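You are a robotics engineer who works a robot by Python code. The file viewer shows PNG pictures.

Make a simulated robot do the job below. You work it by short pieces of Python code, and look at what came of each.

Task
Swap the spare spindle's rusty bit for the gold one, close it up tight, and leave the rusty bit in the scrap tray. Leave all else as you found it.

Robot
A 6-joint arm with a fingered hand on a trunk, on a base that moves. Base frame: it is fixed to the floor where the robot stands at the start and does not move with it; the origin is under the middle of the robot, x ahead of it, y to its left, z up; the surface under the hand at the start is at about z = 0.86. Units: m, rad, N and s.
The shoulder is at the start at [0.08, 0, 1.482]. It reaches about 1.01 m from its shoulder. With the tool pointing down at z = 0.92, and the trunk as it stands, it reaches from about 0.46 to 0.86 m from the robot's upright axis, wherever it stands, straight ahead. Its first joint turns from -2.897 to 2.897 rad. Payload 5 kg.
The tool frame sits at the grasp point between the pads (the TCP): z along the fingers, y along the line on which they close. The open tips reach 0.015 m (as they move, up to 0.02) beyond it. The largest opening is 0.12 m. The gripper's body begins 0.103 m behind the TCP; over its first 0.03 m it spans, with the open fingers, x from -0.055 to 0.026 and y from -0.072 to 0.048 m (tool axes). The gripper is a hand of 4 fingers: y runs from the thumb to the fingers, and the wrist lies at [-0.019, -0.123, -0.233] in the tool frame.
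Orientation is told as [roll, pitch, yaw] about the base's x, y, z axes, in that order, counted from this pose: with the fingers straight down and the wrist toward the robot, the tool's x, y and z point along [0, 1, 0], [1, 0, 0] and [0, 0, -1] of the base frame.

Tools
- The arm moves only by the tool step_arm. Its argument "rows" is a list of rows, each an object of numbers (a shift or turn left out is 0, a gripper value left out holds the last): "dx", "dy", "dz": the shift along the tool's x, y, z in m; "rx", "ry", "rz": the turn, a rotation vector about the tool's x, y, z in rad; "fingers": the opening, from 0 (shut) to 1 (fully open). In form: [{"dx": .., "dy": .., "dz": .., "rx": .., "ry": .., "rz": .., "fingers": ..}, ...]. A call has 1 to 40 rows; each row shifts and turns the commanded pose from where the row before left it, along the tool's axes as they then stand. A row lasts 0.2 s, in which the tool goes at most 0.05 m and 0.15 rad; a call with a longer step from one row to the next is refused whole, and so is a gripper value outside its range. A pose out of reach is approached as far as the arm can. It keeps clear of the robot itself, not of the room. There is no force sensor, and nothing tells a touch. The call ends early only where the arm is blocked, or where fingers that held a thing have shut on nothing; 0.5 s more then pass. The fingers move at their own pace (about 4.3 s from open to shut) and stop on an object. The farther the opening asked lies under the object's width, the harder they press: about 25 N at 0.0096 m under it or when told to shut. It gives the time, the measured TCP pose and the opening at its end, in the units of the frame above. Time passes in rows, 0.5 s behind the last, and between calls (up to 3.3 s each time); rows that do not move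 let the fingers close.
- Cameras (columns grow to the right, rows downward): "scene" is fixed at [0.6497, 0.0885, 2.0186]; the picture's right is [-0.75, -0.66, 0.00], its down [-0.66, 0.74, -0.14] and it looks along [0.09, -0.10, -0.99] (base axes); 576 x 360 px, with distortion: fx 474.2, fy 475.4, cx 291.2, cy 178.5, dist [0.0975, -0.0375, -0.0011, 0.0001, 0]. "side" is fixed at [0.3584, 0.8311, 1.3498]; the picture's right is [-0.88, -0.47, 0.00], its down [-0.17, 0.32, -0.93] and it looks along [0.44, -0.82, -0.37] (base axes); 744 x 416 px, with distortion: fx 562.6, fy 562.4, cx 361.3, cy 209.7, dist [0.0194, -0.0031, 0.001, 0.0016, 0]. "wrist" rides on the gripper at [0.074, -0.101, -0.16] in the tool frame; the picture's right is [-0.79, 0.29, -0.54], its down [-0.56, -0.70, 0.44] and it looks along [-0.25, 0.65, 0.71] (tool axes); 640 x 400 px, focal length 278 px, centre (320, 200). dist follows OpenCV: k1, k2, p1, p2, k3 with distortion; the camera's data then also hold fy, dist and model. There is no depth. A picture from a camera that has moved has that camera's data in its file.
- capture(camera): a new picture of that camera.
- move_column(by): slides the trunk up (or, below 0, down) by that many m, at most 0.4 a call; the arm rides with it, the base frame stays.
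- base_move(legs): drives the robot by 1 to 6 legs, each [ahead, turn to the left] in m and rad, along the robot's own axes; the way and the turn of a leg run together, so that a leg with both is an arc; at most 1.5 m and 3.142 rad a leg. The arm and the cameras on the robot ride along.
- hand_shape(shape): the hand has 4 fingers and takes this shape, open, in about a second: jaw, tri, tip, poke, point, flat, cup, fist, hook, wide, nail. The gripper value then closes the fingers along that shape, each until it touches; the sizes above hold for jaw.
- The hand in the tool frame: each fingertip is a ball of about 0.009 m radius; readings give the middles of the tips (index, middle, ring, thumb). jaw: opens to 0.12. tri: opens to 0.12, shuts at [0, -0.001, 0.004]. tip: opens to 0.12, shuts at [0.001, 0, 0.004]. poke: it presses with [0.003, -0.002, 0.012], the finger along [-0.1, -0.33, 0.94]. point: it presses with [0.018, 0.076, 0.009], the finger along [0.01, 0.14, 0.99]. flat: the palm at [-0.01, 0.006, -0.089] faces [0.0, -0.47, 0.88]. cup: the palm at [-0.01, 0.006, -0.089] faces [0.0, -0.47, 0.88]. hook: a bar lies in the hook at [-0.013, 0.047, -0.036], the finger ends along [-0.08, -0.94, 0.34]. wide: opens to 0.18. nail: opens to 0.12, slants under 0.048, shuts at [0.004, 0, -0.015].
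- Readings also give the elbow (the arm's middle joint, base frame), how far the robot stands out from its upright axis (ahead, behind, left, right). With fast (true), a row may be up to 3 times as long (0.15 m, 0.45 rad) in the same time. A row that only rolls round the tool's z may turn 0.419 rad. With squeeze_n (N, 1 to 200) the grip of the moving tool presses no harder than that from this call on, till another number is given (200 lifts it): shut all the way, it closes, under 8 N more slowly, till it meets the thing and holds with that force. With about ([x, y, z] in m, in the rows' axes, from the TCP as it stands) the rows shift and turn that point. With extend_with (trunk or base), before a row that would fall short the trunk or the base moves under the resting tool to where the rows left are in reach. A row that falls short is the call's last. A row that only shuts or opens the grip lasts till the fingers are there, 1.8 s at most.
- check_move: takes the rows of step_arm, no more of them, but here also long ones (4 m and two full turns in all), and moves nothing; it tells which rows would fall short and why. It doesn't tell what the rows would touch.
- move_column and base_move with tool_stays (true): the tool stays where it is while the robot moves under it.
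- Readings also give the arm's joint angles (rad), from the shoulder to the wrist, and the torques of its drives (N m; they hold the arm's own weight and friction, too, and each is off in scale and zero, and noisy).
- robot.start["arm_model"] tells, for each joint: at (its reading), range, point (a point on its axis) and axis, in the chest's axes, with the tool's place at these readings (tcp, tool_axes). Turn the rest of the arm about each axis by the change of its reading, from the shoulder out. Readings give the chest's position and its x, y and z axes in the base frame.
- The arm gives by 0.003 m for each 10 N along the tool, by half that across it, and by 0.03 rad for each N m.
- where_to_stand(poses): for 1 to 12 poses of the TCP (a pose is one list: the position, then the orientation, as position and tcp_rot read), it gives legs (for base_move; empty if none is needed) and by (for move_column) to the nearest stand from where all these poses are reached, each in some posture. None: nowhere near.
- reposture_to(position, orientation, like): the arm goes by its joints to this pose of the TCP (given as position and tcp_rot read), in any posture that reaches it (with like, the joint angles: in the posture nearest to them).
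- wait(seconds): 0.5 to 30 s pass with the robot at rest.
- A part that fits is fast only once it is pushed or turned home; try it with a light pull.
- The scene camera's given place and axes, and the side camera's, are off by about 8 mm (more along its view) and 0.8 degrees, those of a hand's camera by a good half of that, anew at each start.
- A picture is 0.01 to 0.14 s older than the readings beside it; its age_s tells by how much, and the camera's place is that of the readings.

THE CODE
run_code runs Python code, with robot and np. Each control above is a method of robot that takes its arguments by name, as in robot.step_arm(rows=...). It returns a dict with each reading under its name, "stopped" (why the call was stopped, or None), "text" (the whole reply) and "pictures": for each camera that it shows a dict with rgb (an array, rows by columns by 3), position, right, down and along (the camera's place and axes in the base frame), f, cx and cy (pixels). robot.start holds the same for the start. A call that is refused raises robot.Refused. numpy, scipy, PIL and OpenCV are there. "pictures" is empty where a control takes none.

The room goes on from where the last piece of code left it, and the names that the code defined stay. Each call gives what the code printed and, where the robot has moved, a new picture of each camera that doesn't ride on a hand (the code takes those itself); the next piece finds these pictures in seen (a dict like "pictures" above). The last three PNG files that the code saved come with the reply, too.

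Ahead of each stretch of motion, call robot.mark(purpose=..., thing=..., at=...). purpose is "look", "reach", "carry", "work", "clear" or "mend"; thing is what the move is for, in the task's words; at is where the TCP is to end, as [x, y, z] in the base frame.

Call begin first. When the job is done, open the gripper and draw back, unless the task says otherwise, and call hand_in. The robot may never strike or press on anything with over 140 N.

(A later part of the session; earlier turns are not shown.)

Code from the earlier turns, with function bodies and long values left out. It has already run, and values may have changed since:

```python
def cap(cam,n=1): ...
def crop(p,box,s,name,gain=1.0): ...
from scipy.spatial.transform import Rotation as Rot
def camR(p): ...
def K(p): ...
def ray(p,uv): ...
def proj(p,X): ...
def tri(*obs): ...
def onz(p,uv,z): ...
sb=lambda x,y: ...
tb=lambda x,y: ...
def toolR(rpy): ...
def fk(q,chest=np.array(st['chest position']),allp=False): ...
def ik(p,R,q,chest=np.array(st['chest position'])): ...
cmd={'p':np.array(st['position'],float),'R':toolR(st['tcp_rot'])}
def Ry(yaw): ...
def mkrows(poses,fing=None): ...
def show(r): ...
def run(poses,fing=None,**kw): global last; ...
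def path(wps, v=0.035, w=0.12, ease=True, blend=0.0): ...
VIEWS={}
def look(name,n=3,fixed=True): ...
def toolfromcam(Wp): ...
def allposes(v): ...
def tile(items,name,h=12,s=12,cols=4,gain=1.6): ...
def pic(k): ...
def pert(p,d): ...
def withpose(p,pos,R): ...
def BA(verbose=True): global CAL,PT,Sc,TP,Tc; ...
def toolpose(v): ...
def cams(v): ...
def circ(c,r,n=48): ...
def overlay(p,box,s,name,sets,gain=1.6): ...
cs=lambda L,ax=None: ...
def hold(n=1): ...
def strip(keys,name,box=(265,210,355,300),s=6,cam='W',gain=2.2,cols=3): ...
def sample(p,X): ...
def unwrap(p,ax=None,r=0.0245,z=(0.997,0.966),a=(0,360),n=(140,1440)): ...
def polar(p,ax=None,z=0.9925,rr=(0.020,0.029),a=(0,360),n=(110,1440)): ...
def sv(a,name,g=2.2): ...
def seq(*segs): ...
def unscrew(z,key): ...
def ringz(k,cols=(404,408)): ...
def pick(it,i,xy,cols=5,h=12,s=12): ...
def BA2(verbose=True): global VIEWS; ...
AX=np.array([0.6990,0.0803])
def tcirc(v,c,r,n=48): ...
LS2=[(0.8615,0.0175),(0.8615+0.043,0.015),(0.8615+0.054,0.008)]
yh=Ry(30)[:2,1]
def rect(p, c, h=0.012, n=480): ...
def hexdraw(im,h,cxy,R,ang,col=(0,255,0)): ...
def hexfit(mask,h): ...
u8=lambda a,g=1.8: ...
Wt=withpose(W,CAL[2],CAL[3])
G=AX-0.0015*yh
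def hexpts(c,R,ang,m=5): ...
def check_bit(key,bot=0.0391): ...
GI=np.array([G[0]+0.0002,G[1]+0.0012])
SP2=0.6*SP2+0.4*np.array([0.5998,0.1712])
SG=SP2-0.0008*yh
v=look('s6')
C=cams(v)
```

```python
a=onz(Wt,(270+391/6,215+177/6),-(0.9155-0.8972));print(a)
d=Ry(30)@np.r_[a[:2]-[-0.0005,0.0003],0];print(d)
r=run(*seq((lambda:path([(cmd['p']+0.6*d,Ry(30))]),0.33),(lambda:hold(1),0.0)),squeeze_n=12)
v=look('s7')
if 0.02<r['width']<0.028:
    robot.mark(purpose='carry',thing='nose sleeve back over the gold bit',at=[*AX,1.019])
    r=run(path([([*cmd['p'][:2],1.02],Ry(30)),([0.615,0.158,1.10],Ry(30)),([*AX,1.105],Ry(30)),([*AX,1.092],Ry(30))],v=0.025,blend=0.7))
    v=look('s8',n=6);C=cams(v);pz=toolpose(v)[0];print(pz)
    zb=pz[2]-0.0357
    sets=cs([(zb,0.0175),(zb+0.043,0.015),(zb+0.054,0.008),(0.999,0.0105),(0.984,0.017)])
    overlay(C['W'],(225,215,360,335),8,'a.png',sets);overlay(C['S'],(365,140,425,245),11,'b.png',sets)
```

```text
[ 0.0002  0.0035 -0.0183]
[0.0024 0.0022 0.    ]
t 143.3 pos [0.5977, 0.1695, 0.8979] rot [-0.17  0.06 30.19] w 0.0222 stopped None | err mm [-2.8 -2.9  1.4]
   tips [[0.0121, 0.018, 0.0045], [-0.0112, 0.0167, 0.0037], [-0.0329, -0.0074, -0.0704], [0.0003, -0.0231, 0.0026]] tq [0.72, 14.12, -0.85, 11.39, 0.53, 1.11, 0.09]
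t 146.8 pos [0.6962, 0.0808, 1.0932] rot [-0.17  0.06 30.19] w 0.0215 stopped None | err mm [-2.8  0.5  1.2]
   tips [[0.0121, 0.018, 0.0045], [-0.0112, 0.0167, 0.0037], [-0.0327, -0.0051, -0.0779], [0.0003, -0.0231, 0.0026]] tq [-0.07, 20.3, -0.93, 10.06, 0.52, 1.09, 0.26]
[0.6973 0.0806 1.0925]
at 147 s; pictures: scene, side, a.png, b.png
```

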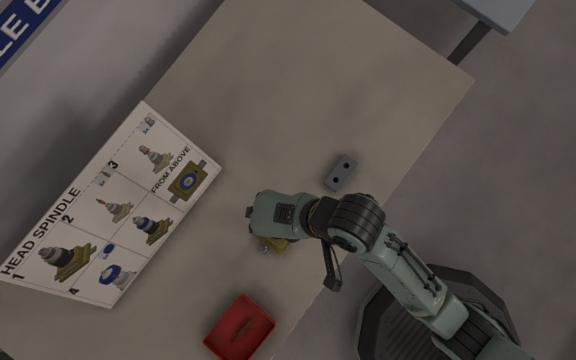

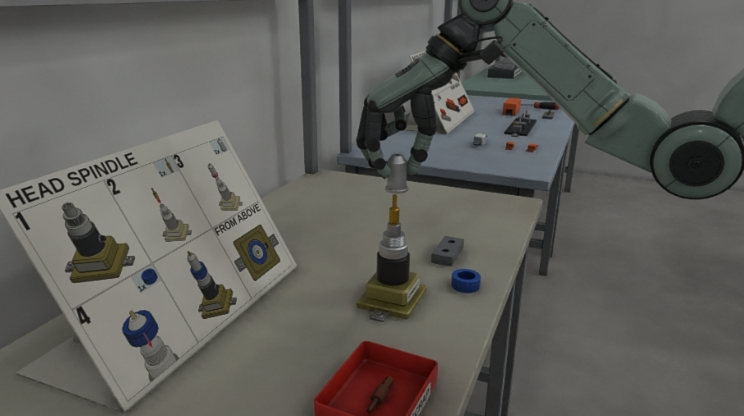

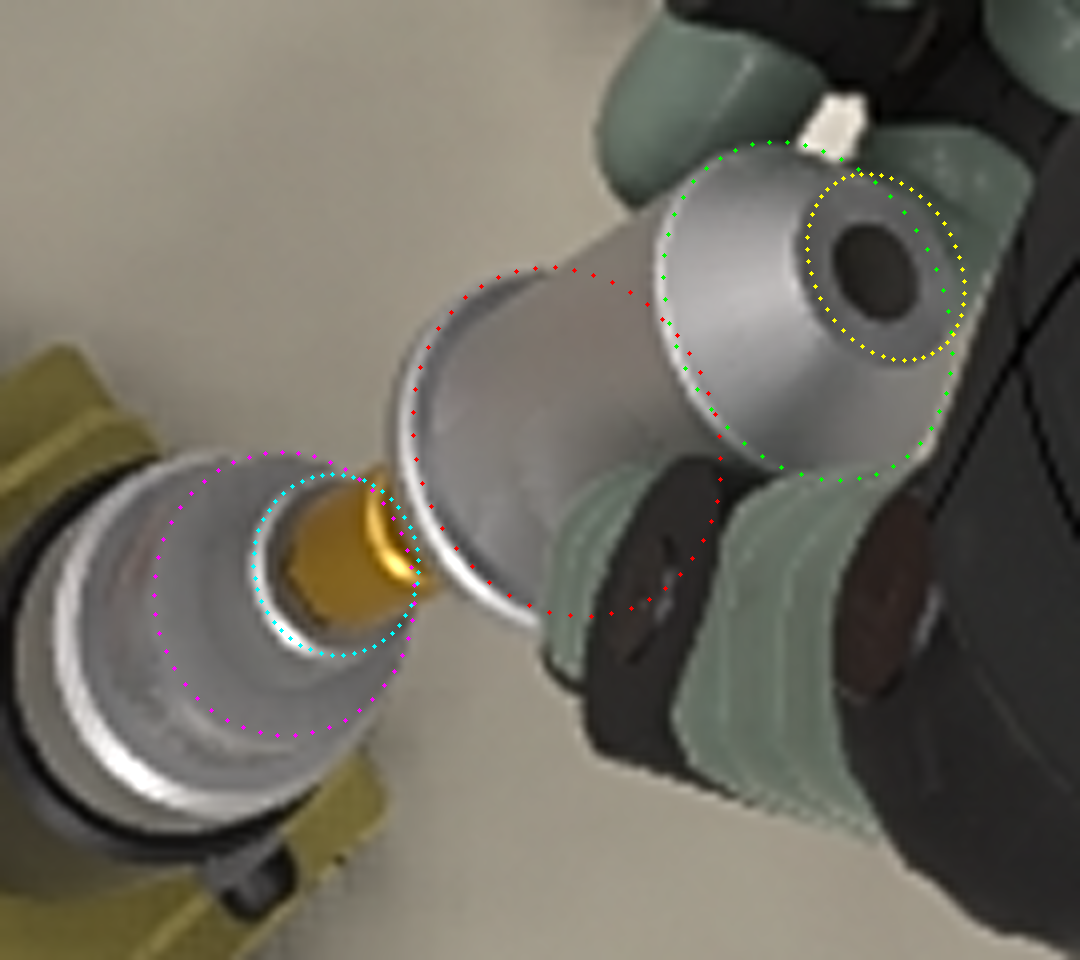

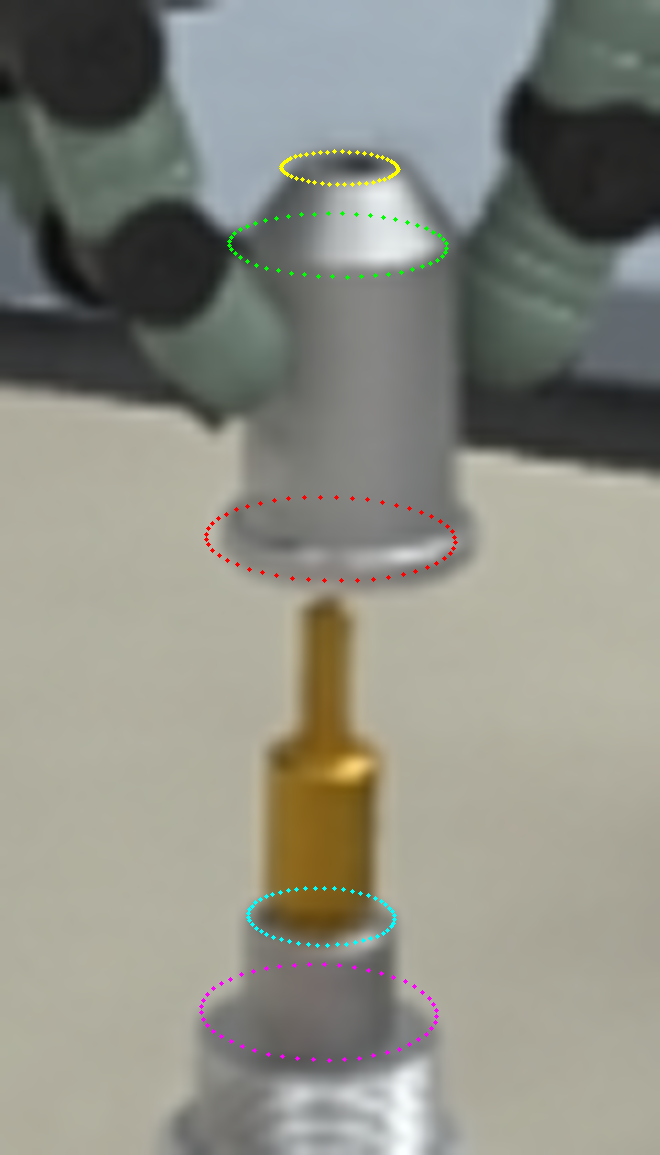

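```python
RS=Rot.from_rotvec(np.radians(1.9)*np.array([np.sin(0.3),-np.cos(0.3),0])).as_matrix()@Ry(30)
SI=AX+[0.0011,0.0004]
r=run(path([([*SI,1.039],RS)],v=0.011))
def check_sl(key):
    v=look(key,n=6);C=cams(v);pz=toolpose(v)[0];print(pz)
    zb=pz[2]-0.0357
    sets=cs([(zb,0.0175),(zb+0.043,0.015),(zb+0.054,0.008),(0.999,0.0105),(0.984,0.017),(0.951,0.0235)])
    overlay(C['W'],(235,215,360,325),9,'a.png',sets);overlay(C['S'],(370,175,420,250),15,'b.png',sets)
    return v
v=check_sl('s9')
```

```text
t 148.4 pos [0.6984, 0.0806, 1.0398] rot [-0.46 -1.78 30.25] w 0.0193 stopped None | err mm [-1.7 -0.1  0.8]
   tips [[0.0121, 0.018, 0.0045], [-0.0116, 0.0173, 0.0051], [-0.0327, -0.0051, -0.0779], [0.0011, -0.0223, 0.0039]] tq [0.37, 18.92, -0.67, 10.89, 0.68, 1.16, 0.31]
[0.6993 0.08   1.0396]
at 148 s; pictures: scene, side, a.png, b.png
```

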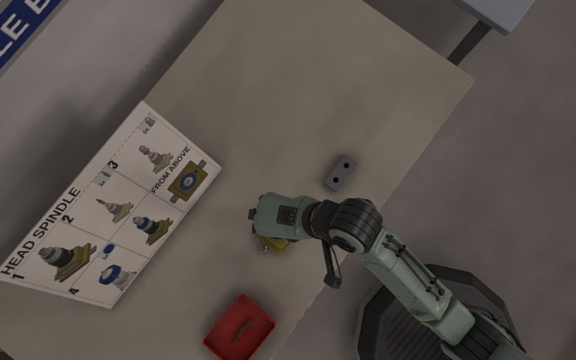

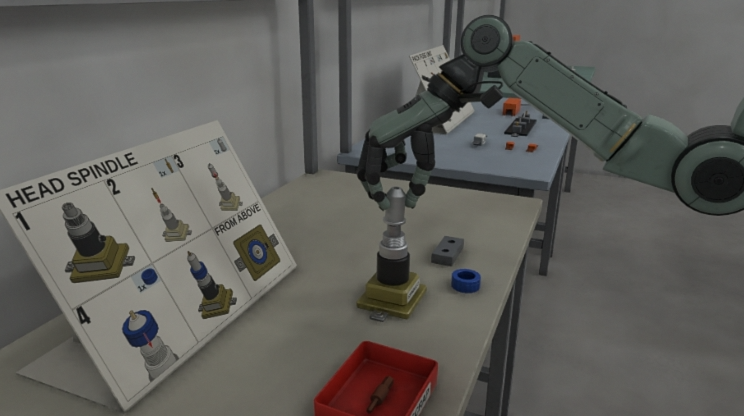

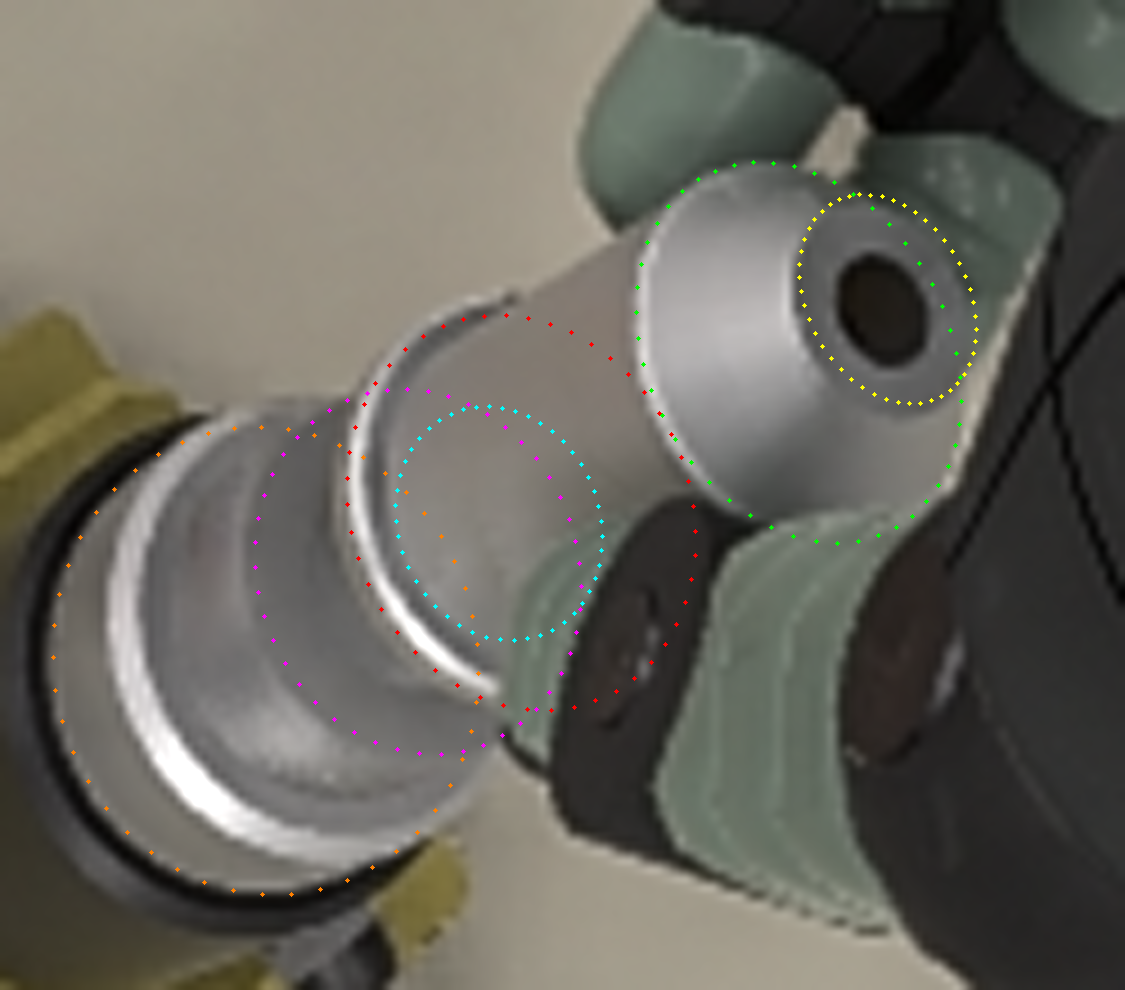

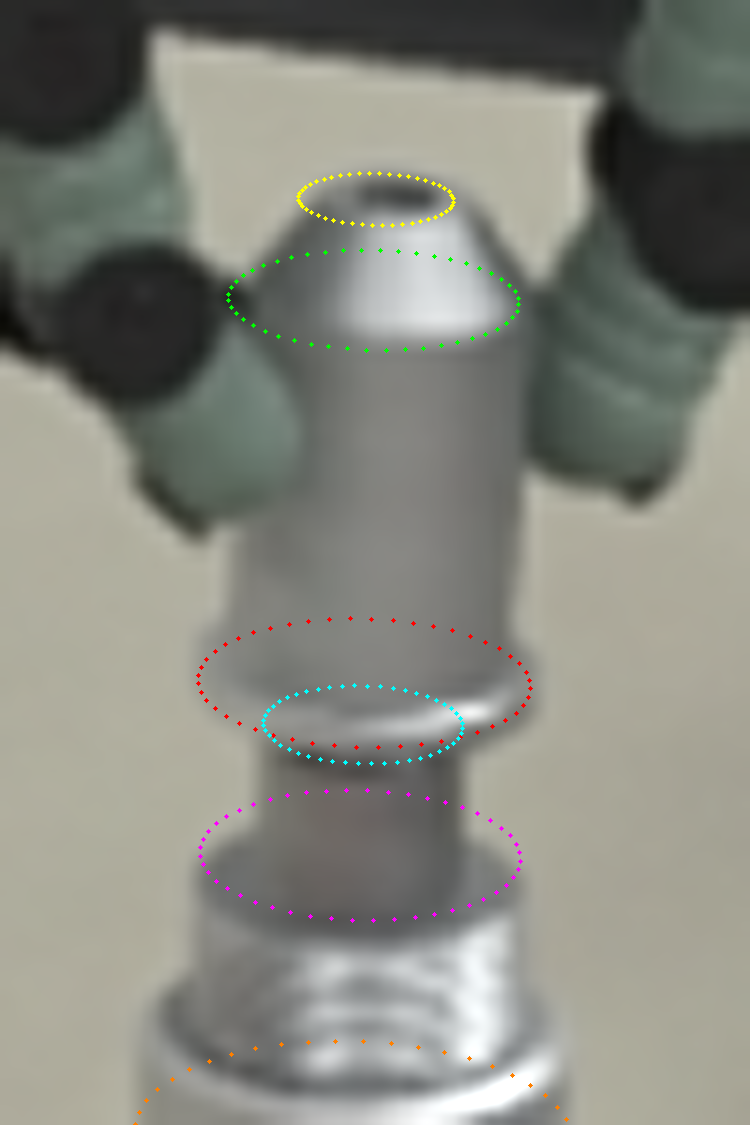

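```python
RS=Rot.from_rotvec(np.radians(1.3)*np.array([np.sin(0.15),-np.cos(0.15),0])).as_matrix()@Ry(30)
SI=AX+[0.0017,0.0004]
r=run(*seq((lambda:path([([*SI,1.0375],RS)]),None),(lambda:path([([*SI,1.028],RS)],v=0.002,ease=False),None)))
v=check_sl('s10')
if r['position'][2]-cmd['p'][2]<0.0022 and r['joint torques'][1]>17.5:
    r=run(path([([*SI,1.0165],RS)],v=0.003))
    v=check_sl('s11');strip(['s2','s10','s11'],'c.png',box=(370,180,420,255),s=10,cam='S',gain=1.7)
```

```text
t 150.1 pos [0.7013, 0.0801, 1.0274] rot [-0.63 -1.2  30.31] w 0.0197 stopped None | err mm [ 0.6 -0.6 -0.6]
   tips [[0.0121, 0.018, 0.0045], [-0.0116, 0.0173, 0.0051], [-0.0327, -0.0051, -0.0779], [0.0011, -0.0223, 0.0039]] tq [0.11, 19.27, -0.54, 10.41, 0.86, 1.02, 0.2]
[0.7008 0.0801 1.0276]
t 151.6 pos [0.7006, 0.079, 1.018] rot [-0.57 -1.26 30.31] w 0.0197 stopped None | err mm [-0.1 -1.7  1.5]
   tips [[0.0121, 0.018, 0.0045], [-0.0116, 0.0173, 0.0051], [-0.0327, -0.0051, -0.0779], [0.0011, -0.0223, 0.0039]] tq [0.51, 19.57, -1.19, 11.01, 0.5, 1.07, 0.26]
[0.7012 0.0797 1.0178]
at 152 s; pictures: scene, side, a.png, b.png, c.png
```

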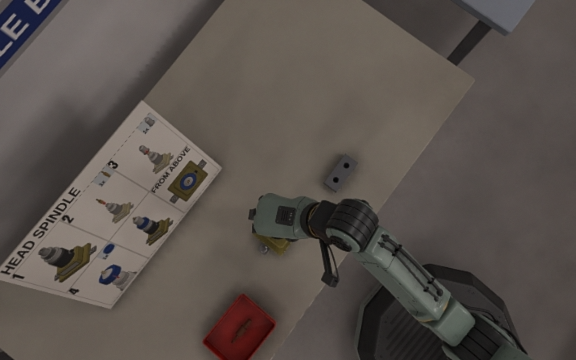

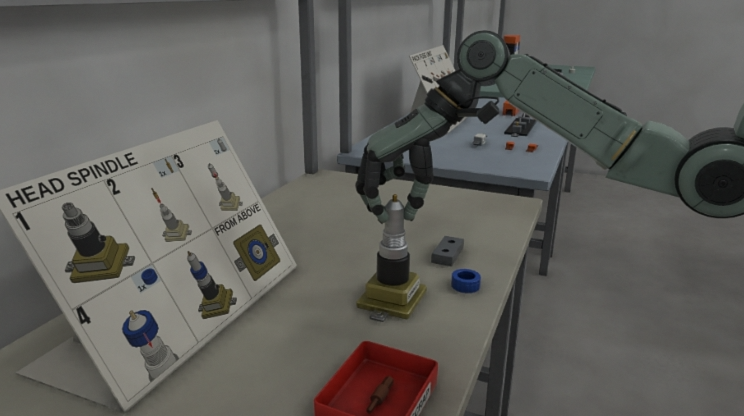

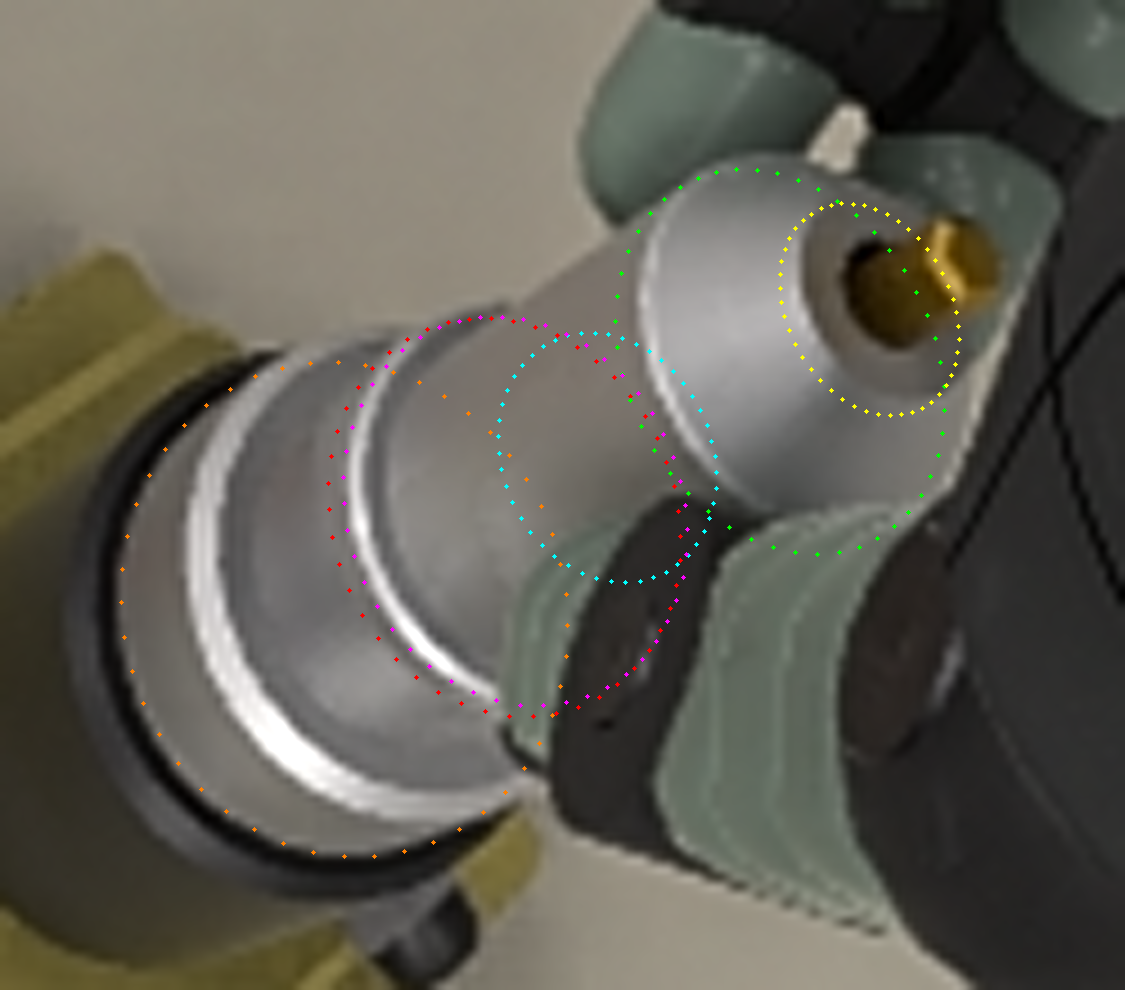

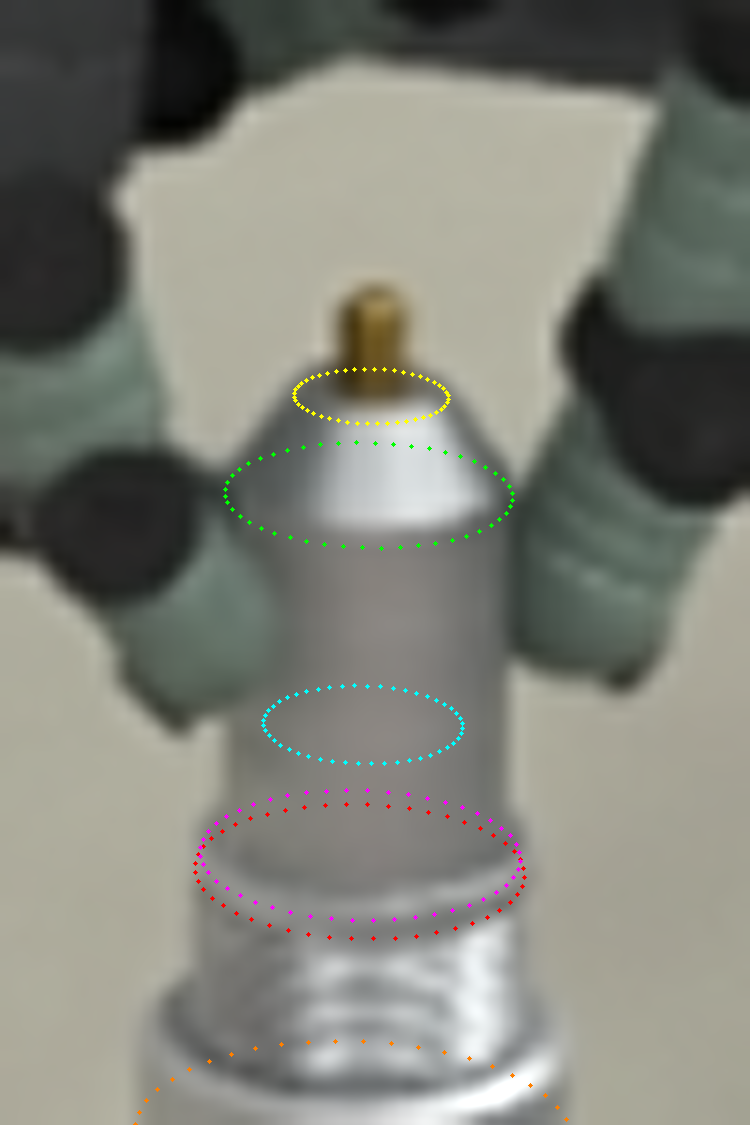

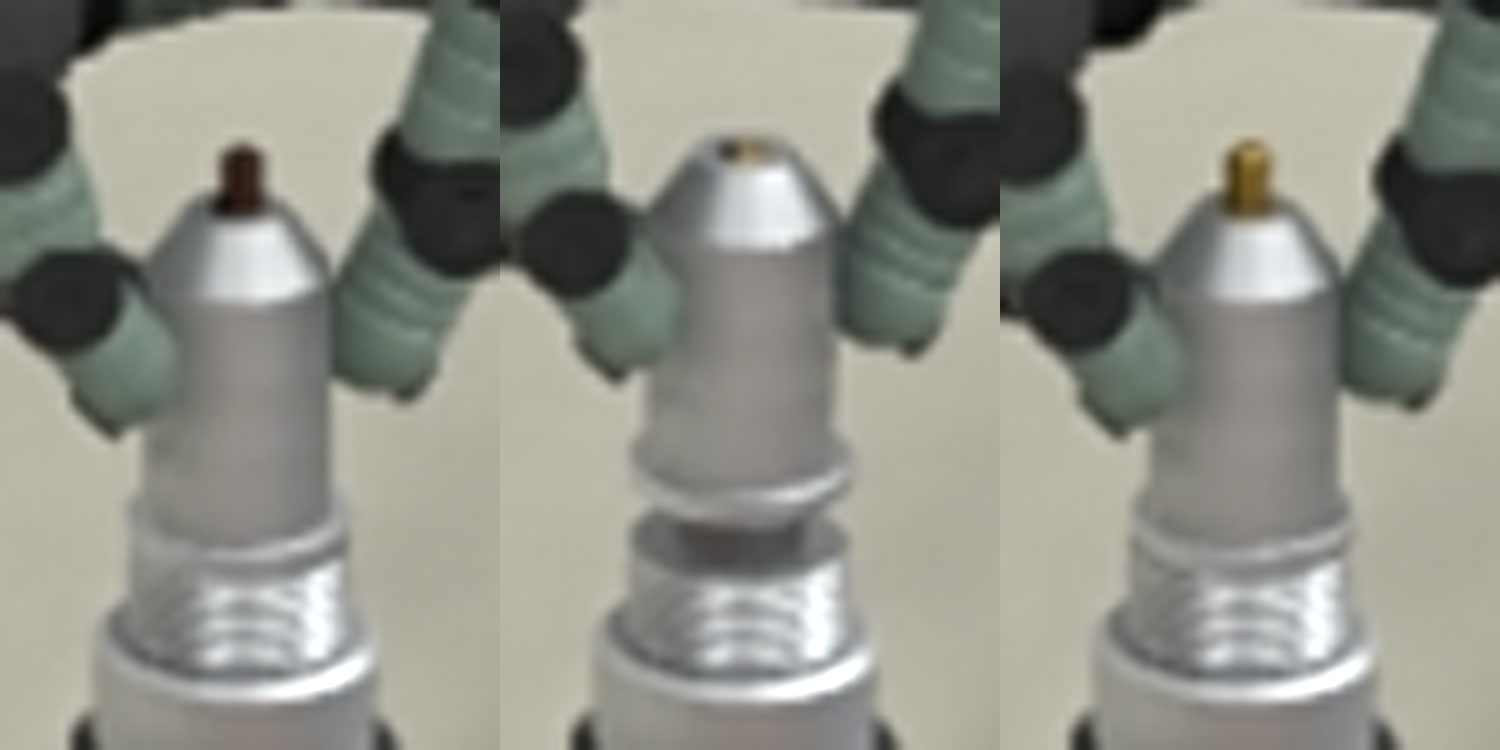

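```python
RP2=onz(cams(VIEWS['l4'])['W'],(220+505/7,220+341/7),0.882)[:2];print(RP2)
r=run(path([([*SI,1.0135],RS)],v=0.0015,ease=False))
look('s12')
robot.mark(purpose='clear',thing='nose sleeve',at=[*AX,1.075])
r=run(*seq((lambda:path([([*SI,1.0165],RS)]),0.25),(lambda:hold(1),0.42),(lambda:path([([*AX,1.075],Ry(30))],v=0.02),0.55)))
v=look('s13');strip(['s1','s12','s13'],'b.png',box=(370,180,420,255),s=10,cam='S',gain=1.7)
RP2=0.6*RP2+0.4*np.array([0.6067,-0.0205])
RG=RP2-0.001*Ry(40)[:2,0]
robot.mark(purpose='reach',thing='blue ring',at=[*RG,0.878])
r=run(path([([0.692,0.072,1.085],Ry(30)),([0.62,-0.006,1.075],Ry(35)),([*RG,1.0],Ry(40)),([*RG,0.8785],Ry(40))],v=0.025,blend=0.8))
v=look('k1');C=cams(v);print(toolpose(v)[0])
strip(['l3','k1'],'c.png',box=(260,205,370,315),s=7,gain=1.7)
overlay(C['W'],(260,205,370,315),9,'a.png',cs([(0.8615,0.025),(0.882,0.025),(0.882,0.016)],RP2))
```

```text
[ 0.6048 -0.0219]
t 152.1 pos [0.7, 0.0795, 1.0176] rot [-0.57 -1.26 30.31] w 0.0193 stopped None | err mm [-0.7 -1.2  4.1]
   tips [[0.0121, 0.018, 0.0045], [-0.0116, 0.0173, 0.0051], [-0.0327, -0.0051, -0.0779], [0.0011, -0.0223, 0.0039]] tq [0.31, 18.03, -1.05, 8.58, 0.59, 0.79, 0.06]
t 154.8 pos [0.698, 0.0794, 1.0753] rot [ 0.17 -0.29 30.19] w 0.0628 stopped None | err mm [-1.  -0.9  0.3]
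   tips [[0.011, 0.0407, 0.0048], [-0.0111, 0.0409, 0.0052], [-0.0329, -0.009, -0.0663], [0.0, -0.0412, 0.0037]] tq [0.84, 20.63, -1.11, 10.04, 0.67, 0.96, 0.21]
t 158.3 pos [0.6041, -0.0219, 0.8805] rot [ 0.11  0.17 39.94] w 0.0628 stopped None | err mm [-2.1  0.2  2. ]
   tips [[0.0116, 0.042, 0.005], [-0.0111, 0.0409, 0.0052], [-0.0329, -0.009, -0.0663], [0.0, -0.0412, 0.0037]] tq [0.66, 15.57, -0.75, 11.12, 1.06, 0.53, 0.17]
[ 0.6046 -0.0226  0.8803]
at 158 s; pictures: scene, side, b.png, c.png, a.png
```

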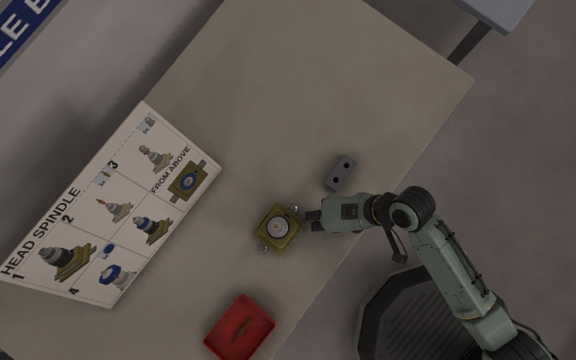

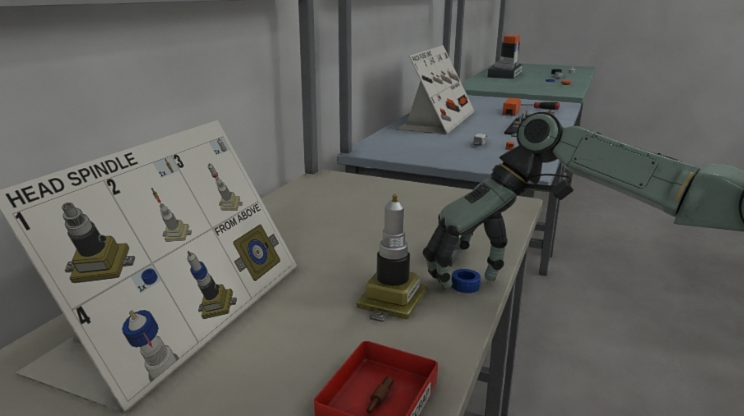

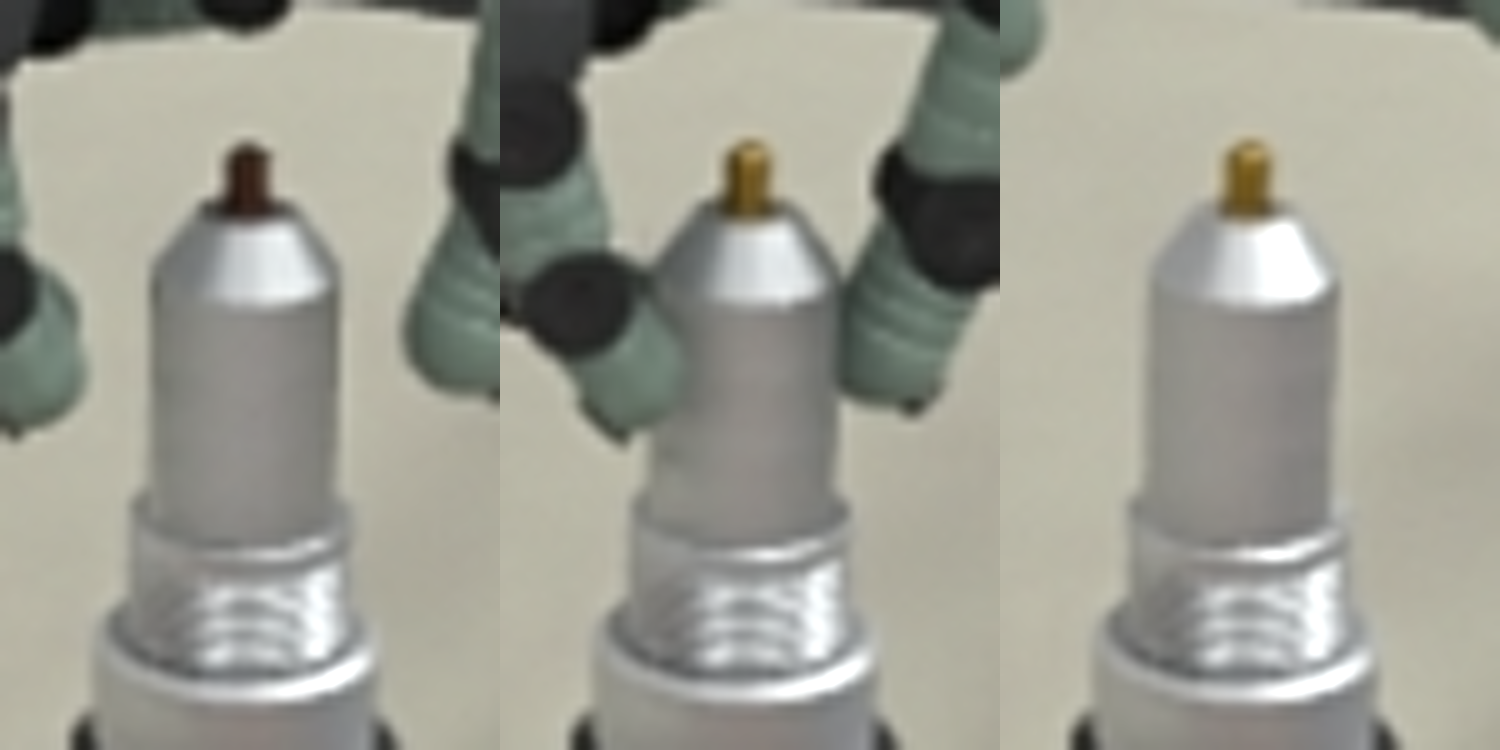

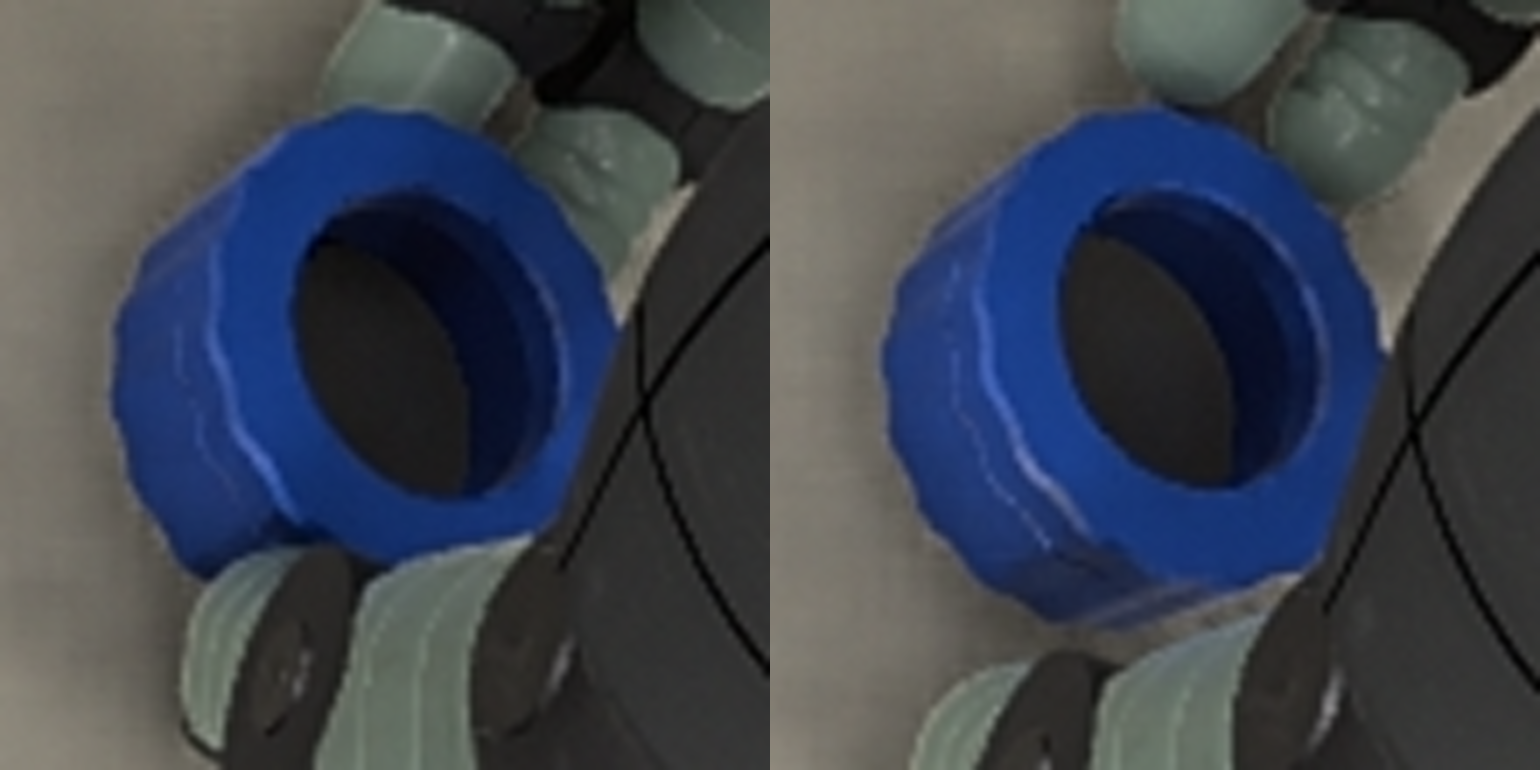

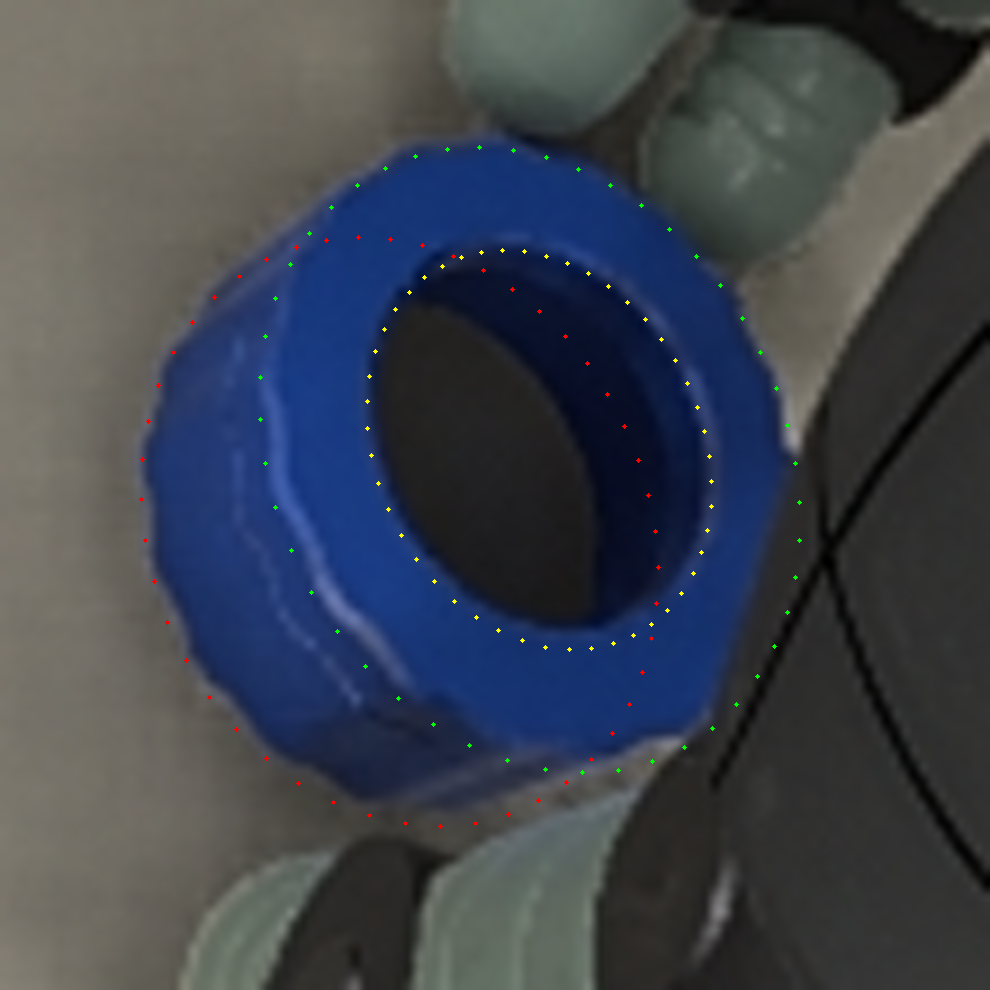

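```python
r=run(*seq((lambda:path([(cmd['p']+[0.0014,0.0013,-0.0022],Ry(40))]),0.47),(lambda:hold(1),0.0)),squeeze_n=20)
v=look('k2');print(toolpose(v)[0])
if 0.034<r['width']<0.046:
    robot.mark(purpose='carry',thing='blue ring back onto the spindle',at=[*AX,0.994])
    RI=AX+[0.001,0]
    r=run(path([([*cmd['p'][:2],0.93],Ry(40)),([*cmd['p'][:2],1.01],Ry(55)),([0.632,0.007,1.083],Ry(72)),([*RI,1.085],Ry(88)),([*RI,1.055],Ry(98))],v=0.024,blend=0.7))
    def check_ring(key,b=0.016):
        v=look(key,n=6);C=cams(v);pz=toolpose(v)[0];print(pz)
        zb=pz[2]-b
        sets=cs([(zb,0.025),(zb+0.0205,0.025),(zb+0.0205,0.0157),(1.038,0.008),(0.984,0.0175),(0.951,0.0235)])
        overlay(C['W'],(230,205,365,330),8,'a.png',sets);overlay(C['S'],(365,170,425,260),12,'b.png',sets)
        return v
    v=check_ring('k3')
```

```text
t 160.1 pos [0.6063, -0.0205, 0.8768] rot [ 0.11  0.17 39.94] w 0.0414 stopped None | err mm [-1.3  0.3  0.5]
   tips [[0.0113, 0.0303, 0.0051], [-0.0107, 0.029, 0.0039], [-0.033, -0.0078, -0.0713], [-0.0004, -0.031, 0.0037]] tq [-0.06, 15.39, -0.58, 10.95, 1.28, 0.52, 0.13]
[ 0.6063 -0.021   0.8764]
t 163.8 pos [0.7003, 0.0814, 1.0557] rot [ 0.11 -0.34 98.15] w 0.0412 stopped None | err mm [0.3 1.1 0.7]
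   tips [[0.0124, 0.0295, 0.0049], [-0.0107, 0.029, 0.0039], [-0.0329, -0.0048, -0.0783], [0.0003, -0.0317, 0.004]] tq [0.22, 25.34, -1.52, 9.88, 1.36, -0.38, 0.18]
[0.6999 0.0812 1.0557]
at 164 s; pictures: scene, side, a.png, b.png
```

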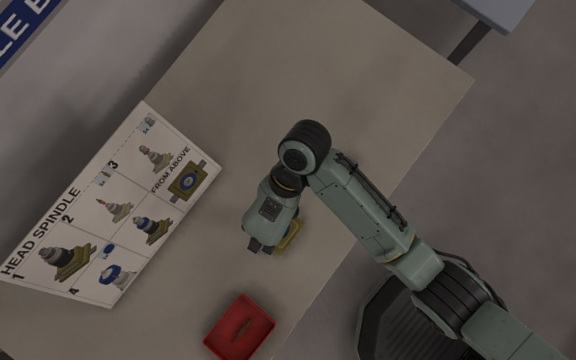

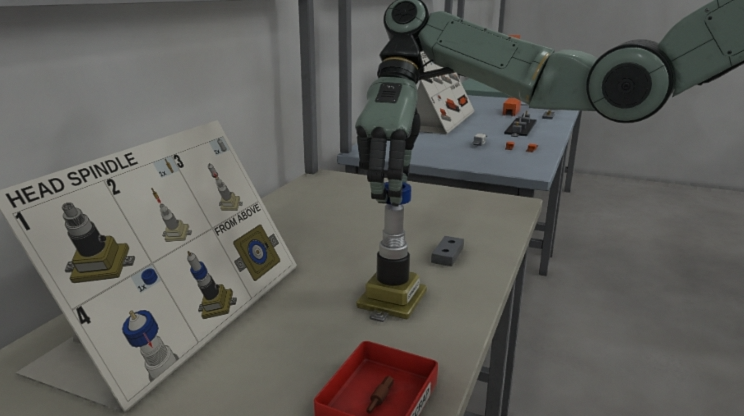

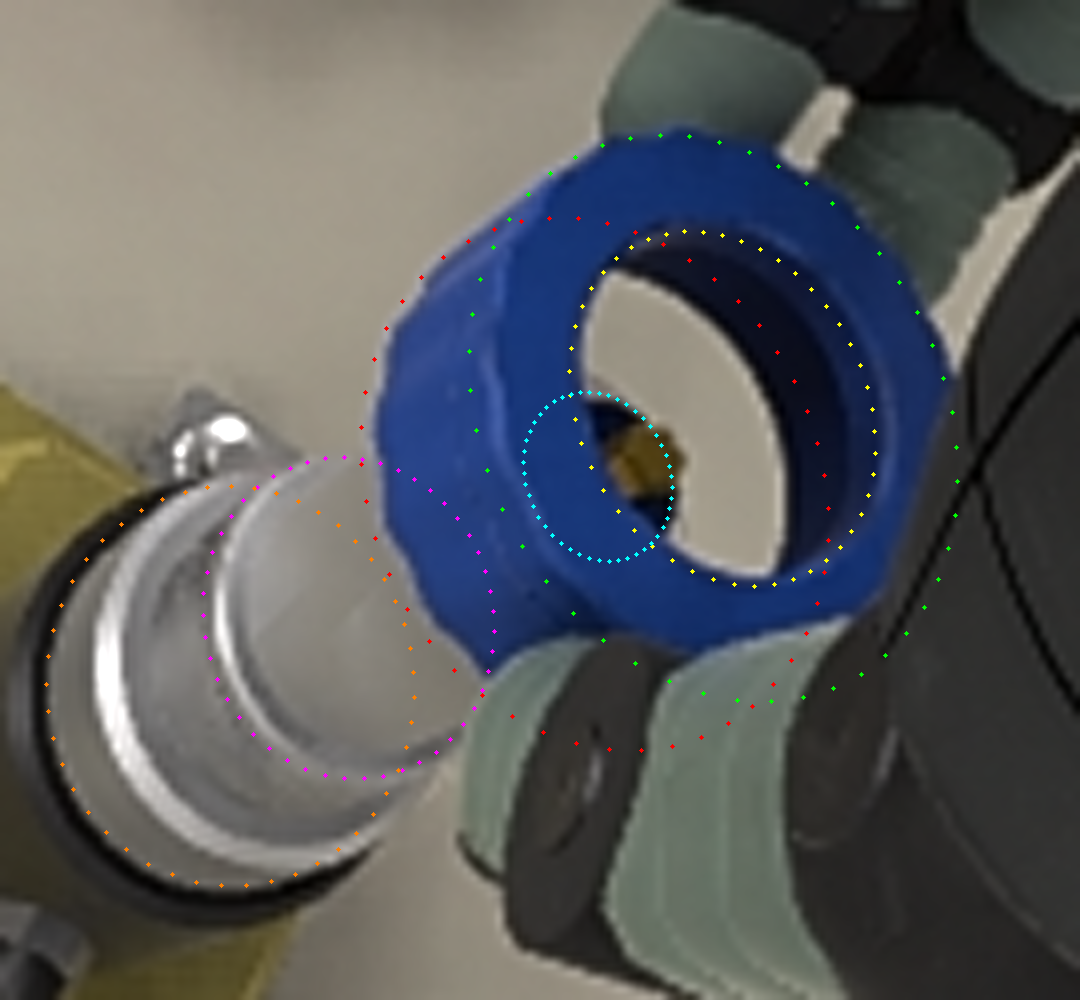

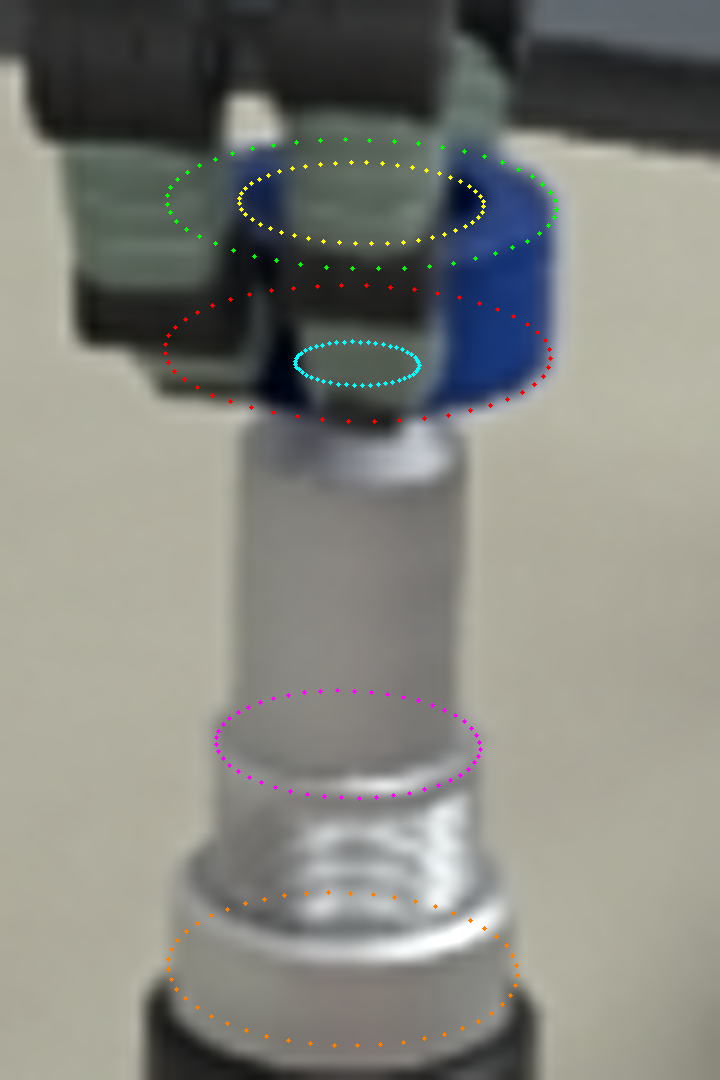

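```python
RI=AX+[0.0009,0.0002]
r=run(path([([*RI,1.004],Ry(100))],v=0.008))
v=check_ring('k4',0.015)
if abs(r['position'][2]-1.004)<0.003:
    r=run(path([([*RI,0.990],Ry(100))],v=0.003))
    v=check_ring('k5',0.015)
    print([(k,round(float((ringz('start')-ringz(k))*1.75),2)) for k in ['u6','u7','u8','k4','k5']])
    strip(['u7','k4','k5'],'c.png',box=(370,185,420,275),s=10,cam='S',gain=1.7)
```

```text
t 165.7 pos [0.699, 0.0807, 1.0045] rot [  0.     0.11 100.32] w 0.0409 stopped None | err mm [-0.9  0.2  0.5]
   tips [[0.0117, 0.0302, 0.0053], [-0.0119, 0.0272, 0.0046], [-0.0329, -0.0048, -0.0783], [0.0017, -0.0322, 0.003]] tq [0.7, 25.98, -1.47, 9.94, 1.19, -0.37, 0.08]
[0.7001 0.0808 1.0046]
t 167.1 pos [0.7006, 0.0805, 0.9919] rot [ -0.11   0.23 100.32] w 0.0404 stopped None | err mm [0.7 0.  1.9]
   tips [[0.0117, 0.0302, 0.0053], [-0.0117, 0.029, 0.005], [-0.0329, -0.0048, -0.0783], [0.0002, -0.0325, 0.0039]] tq [-0.88, 23.48, -0.89, 7.86, 1.19, -0.74, 0.38]
[0.7012 0.0804 0.9922]
[('u6', 5.78), ('u7', 6.26), ('u8', 11.09), ('k4', 18.22), ('k5', 6.57)]
at 167 s; pictures: scene, side, a.png, b.png, c.png
```

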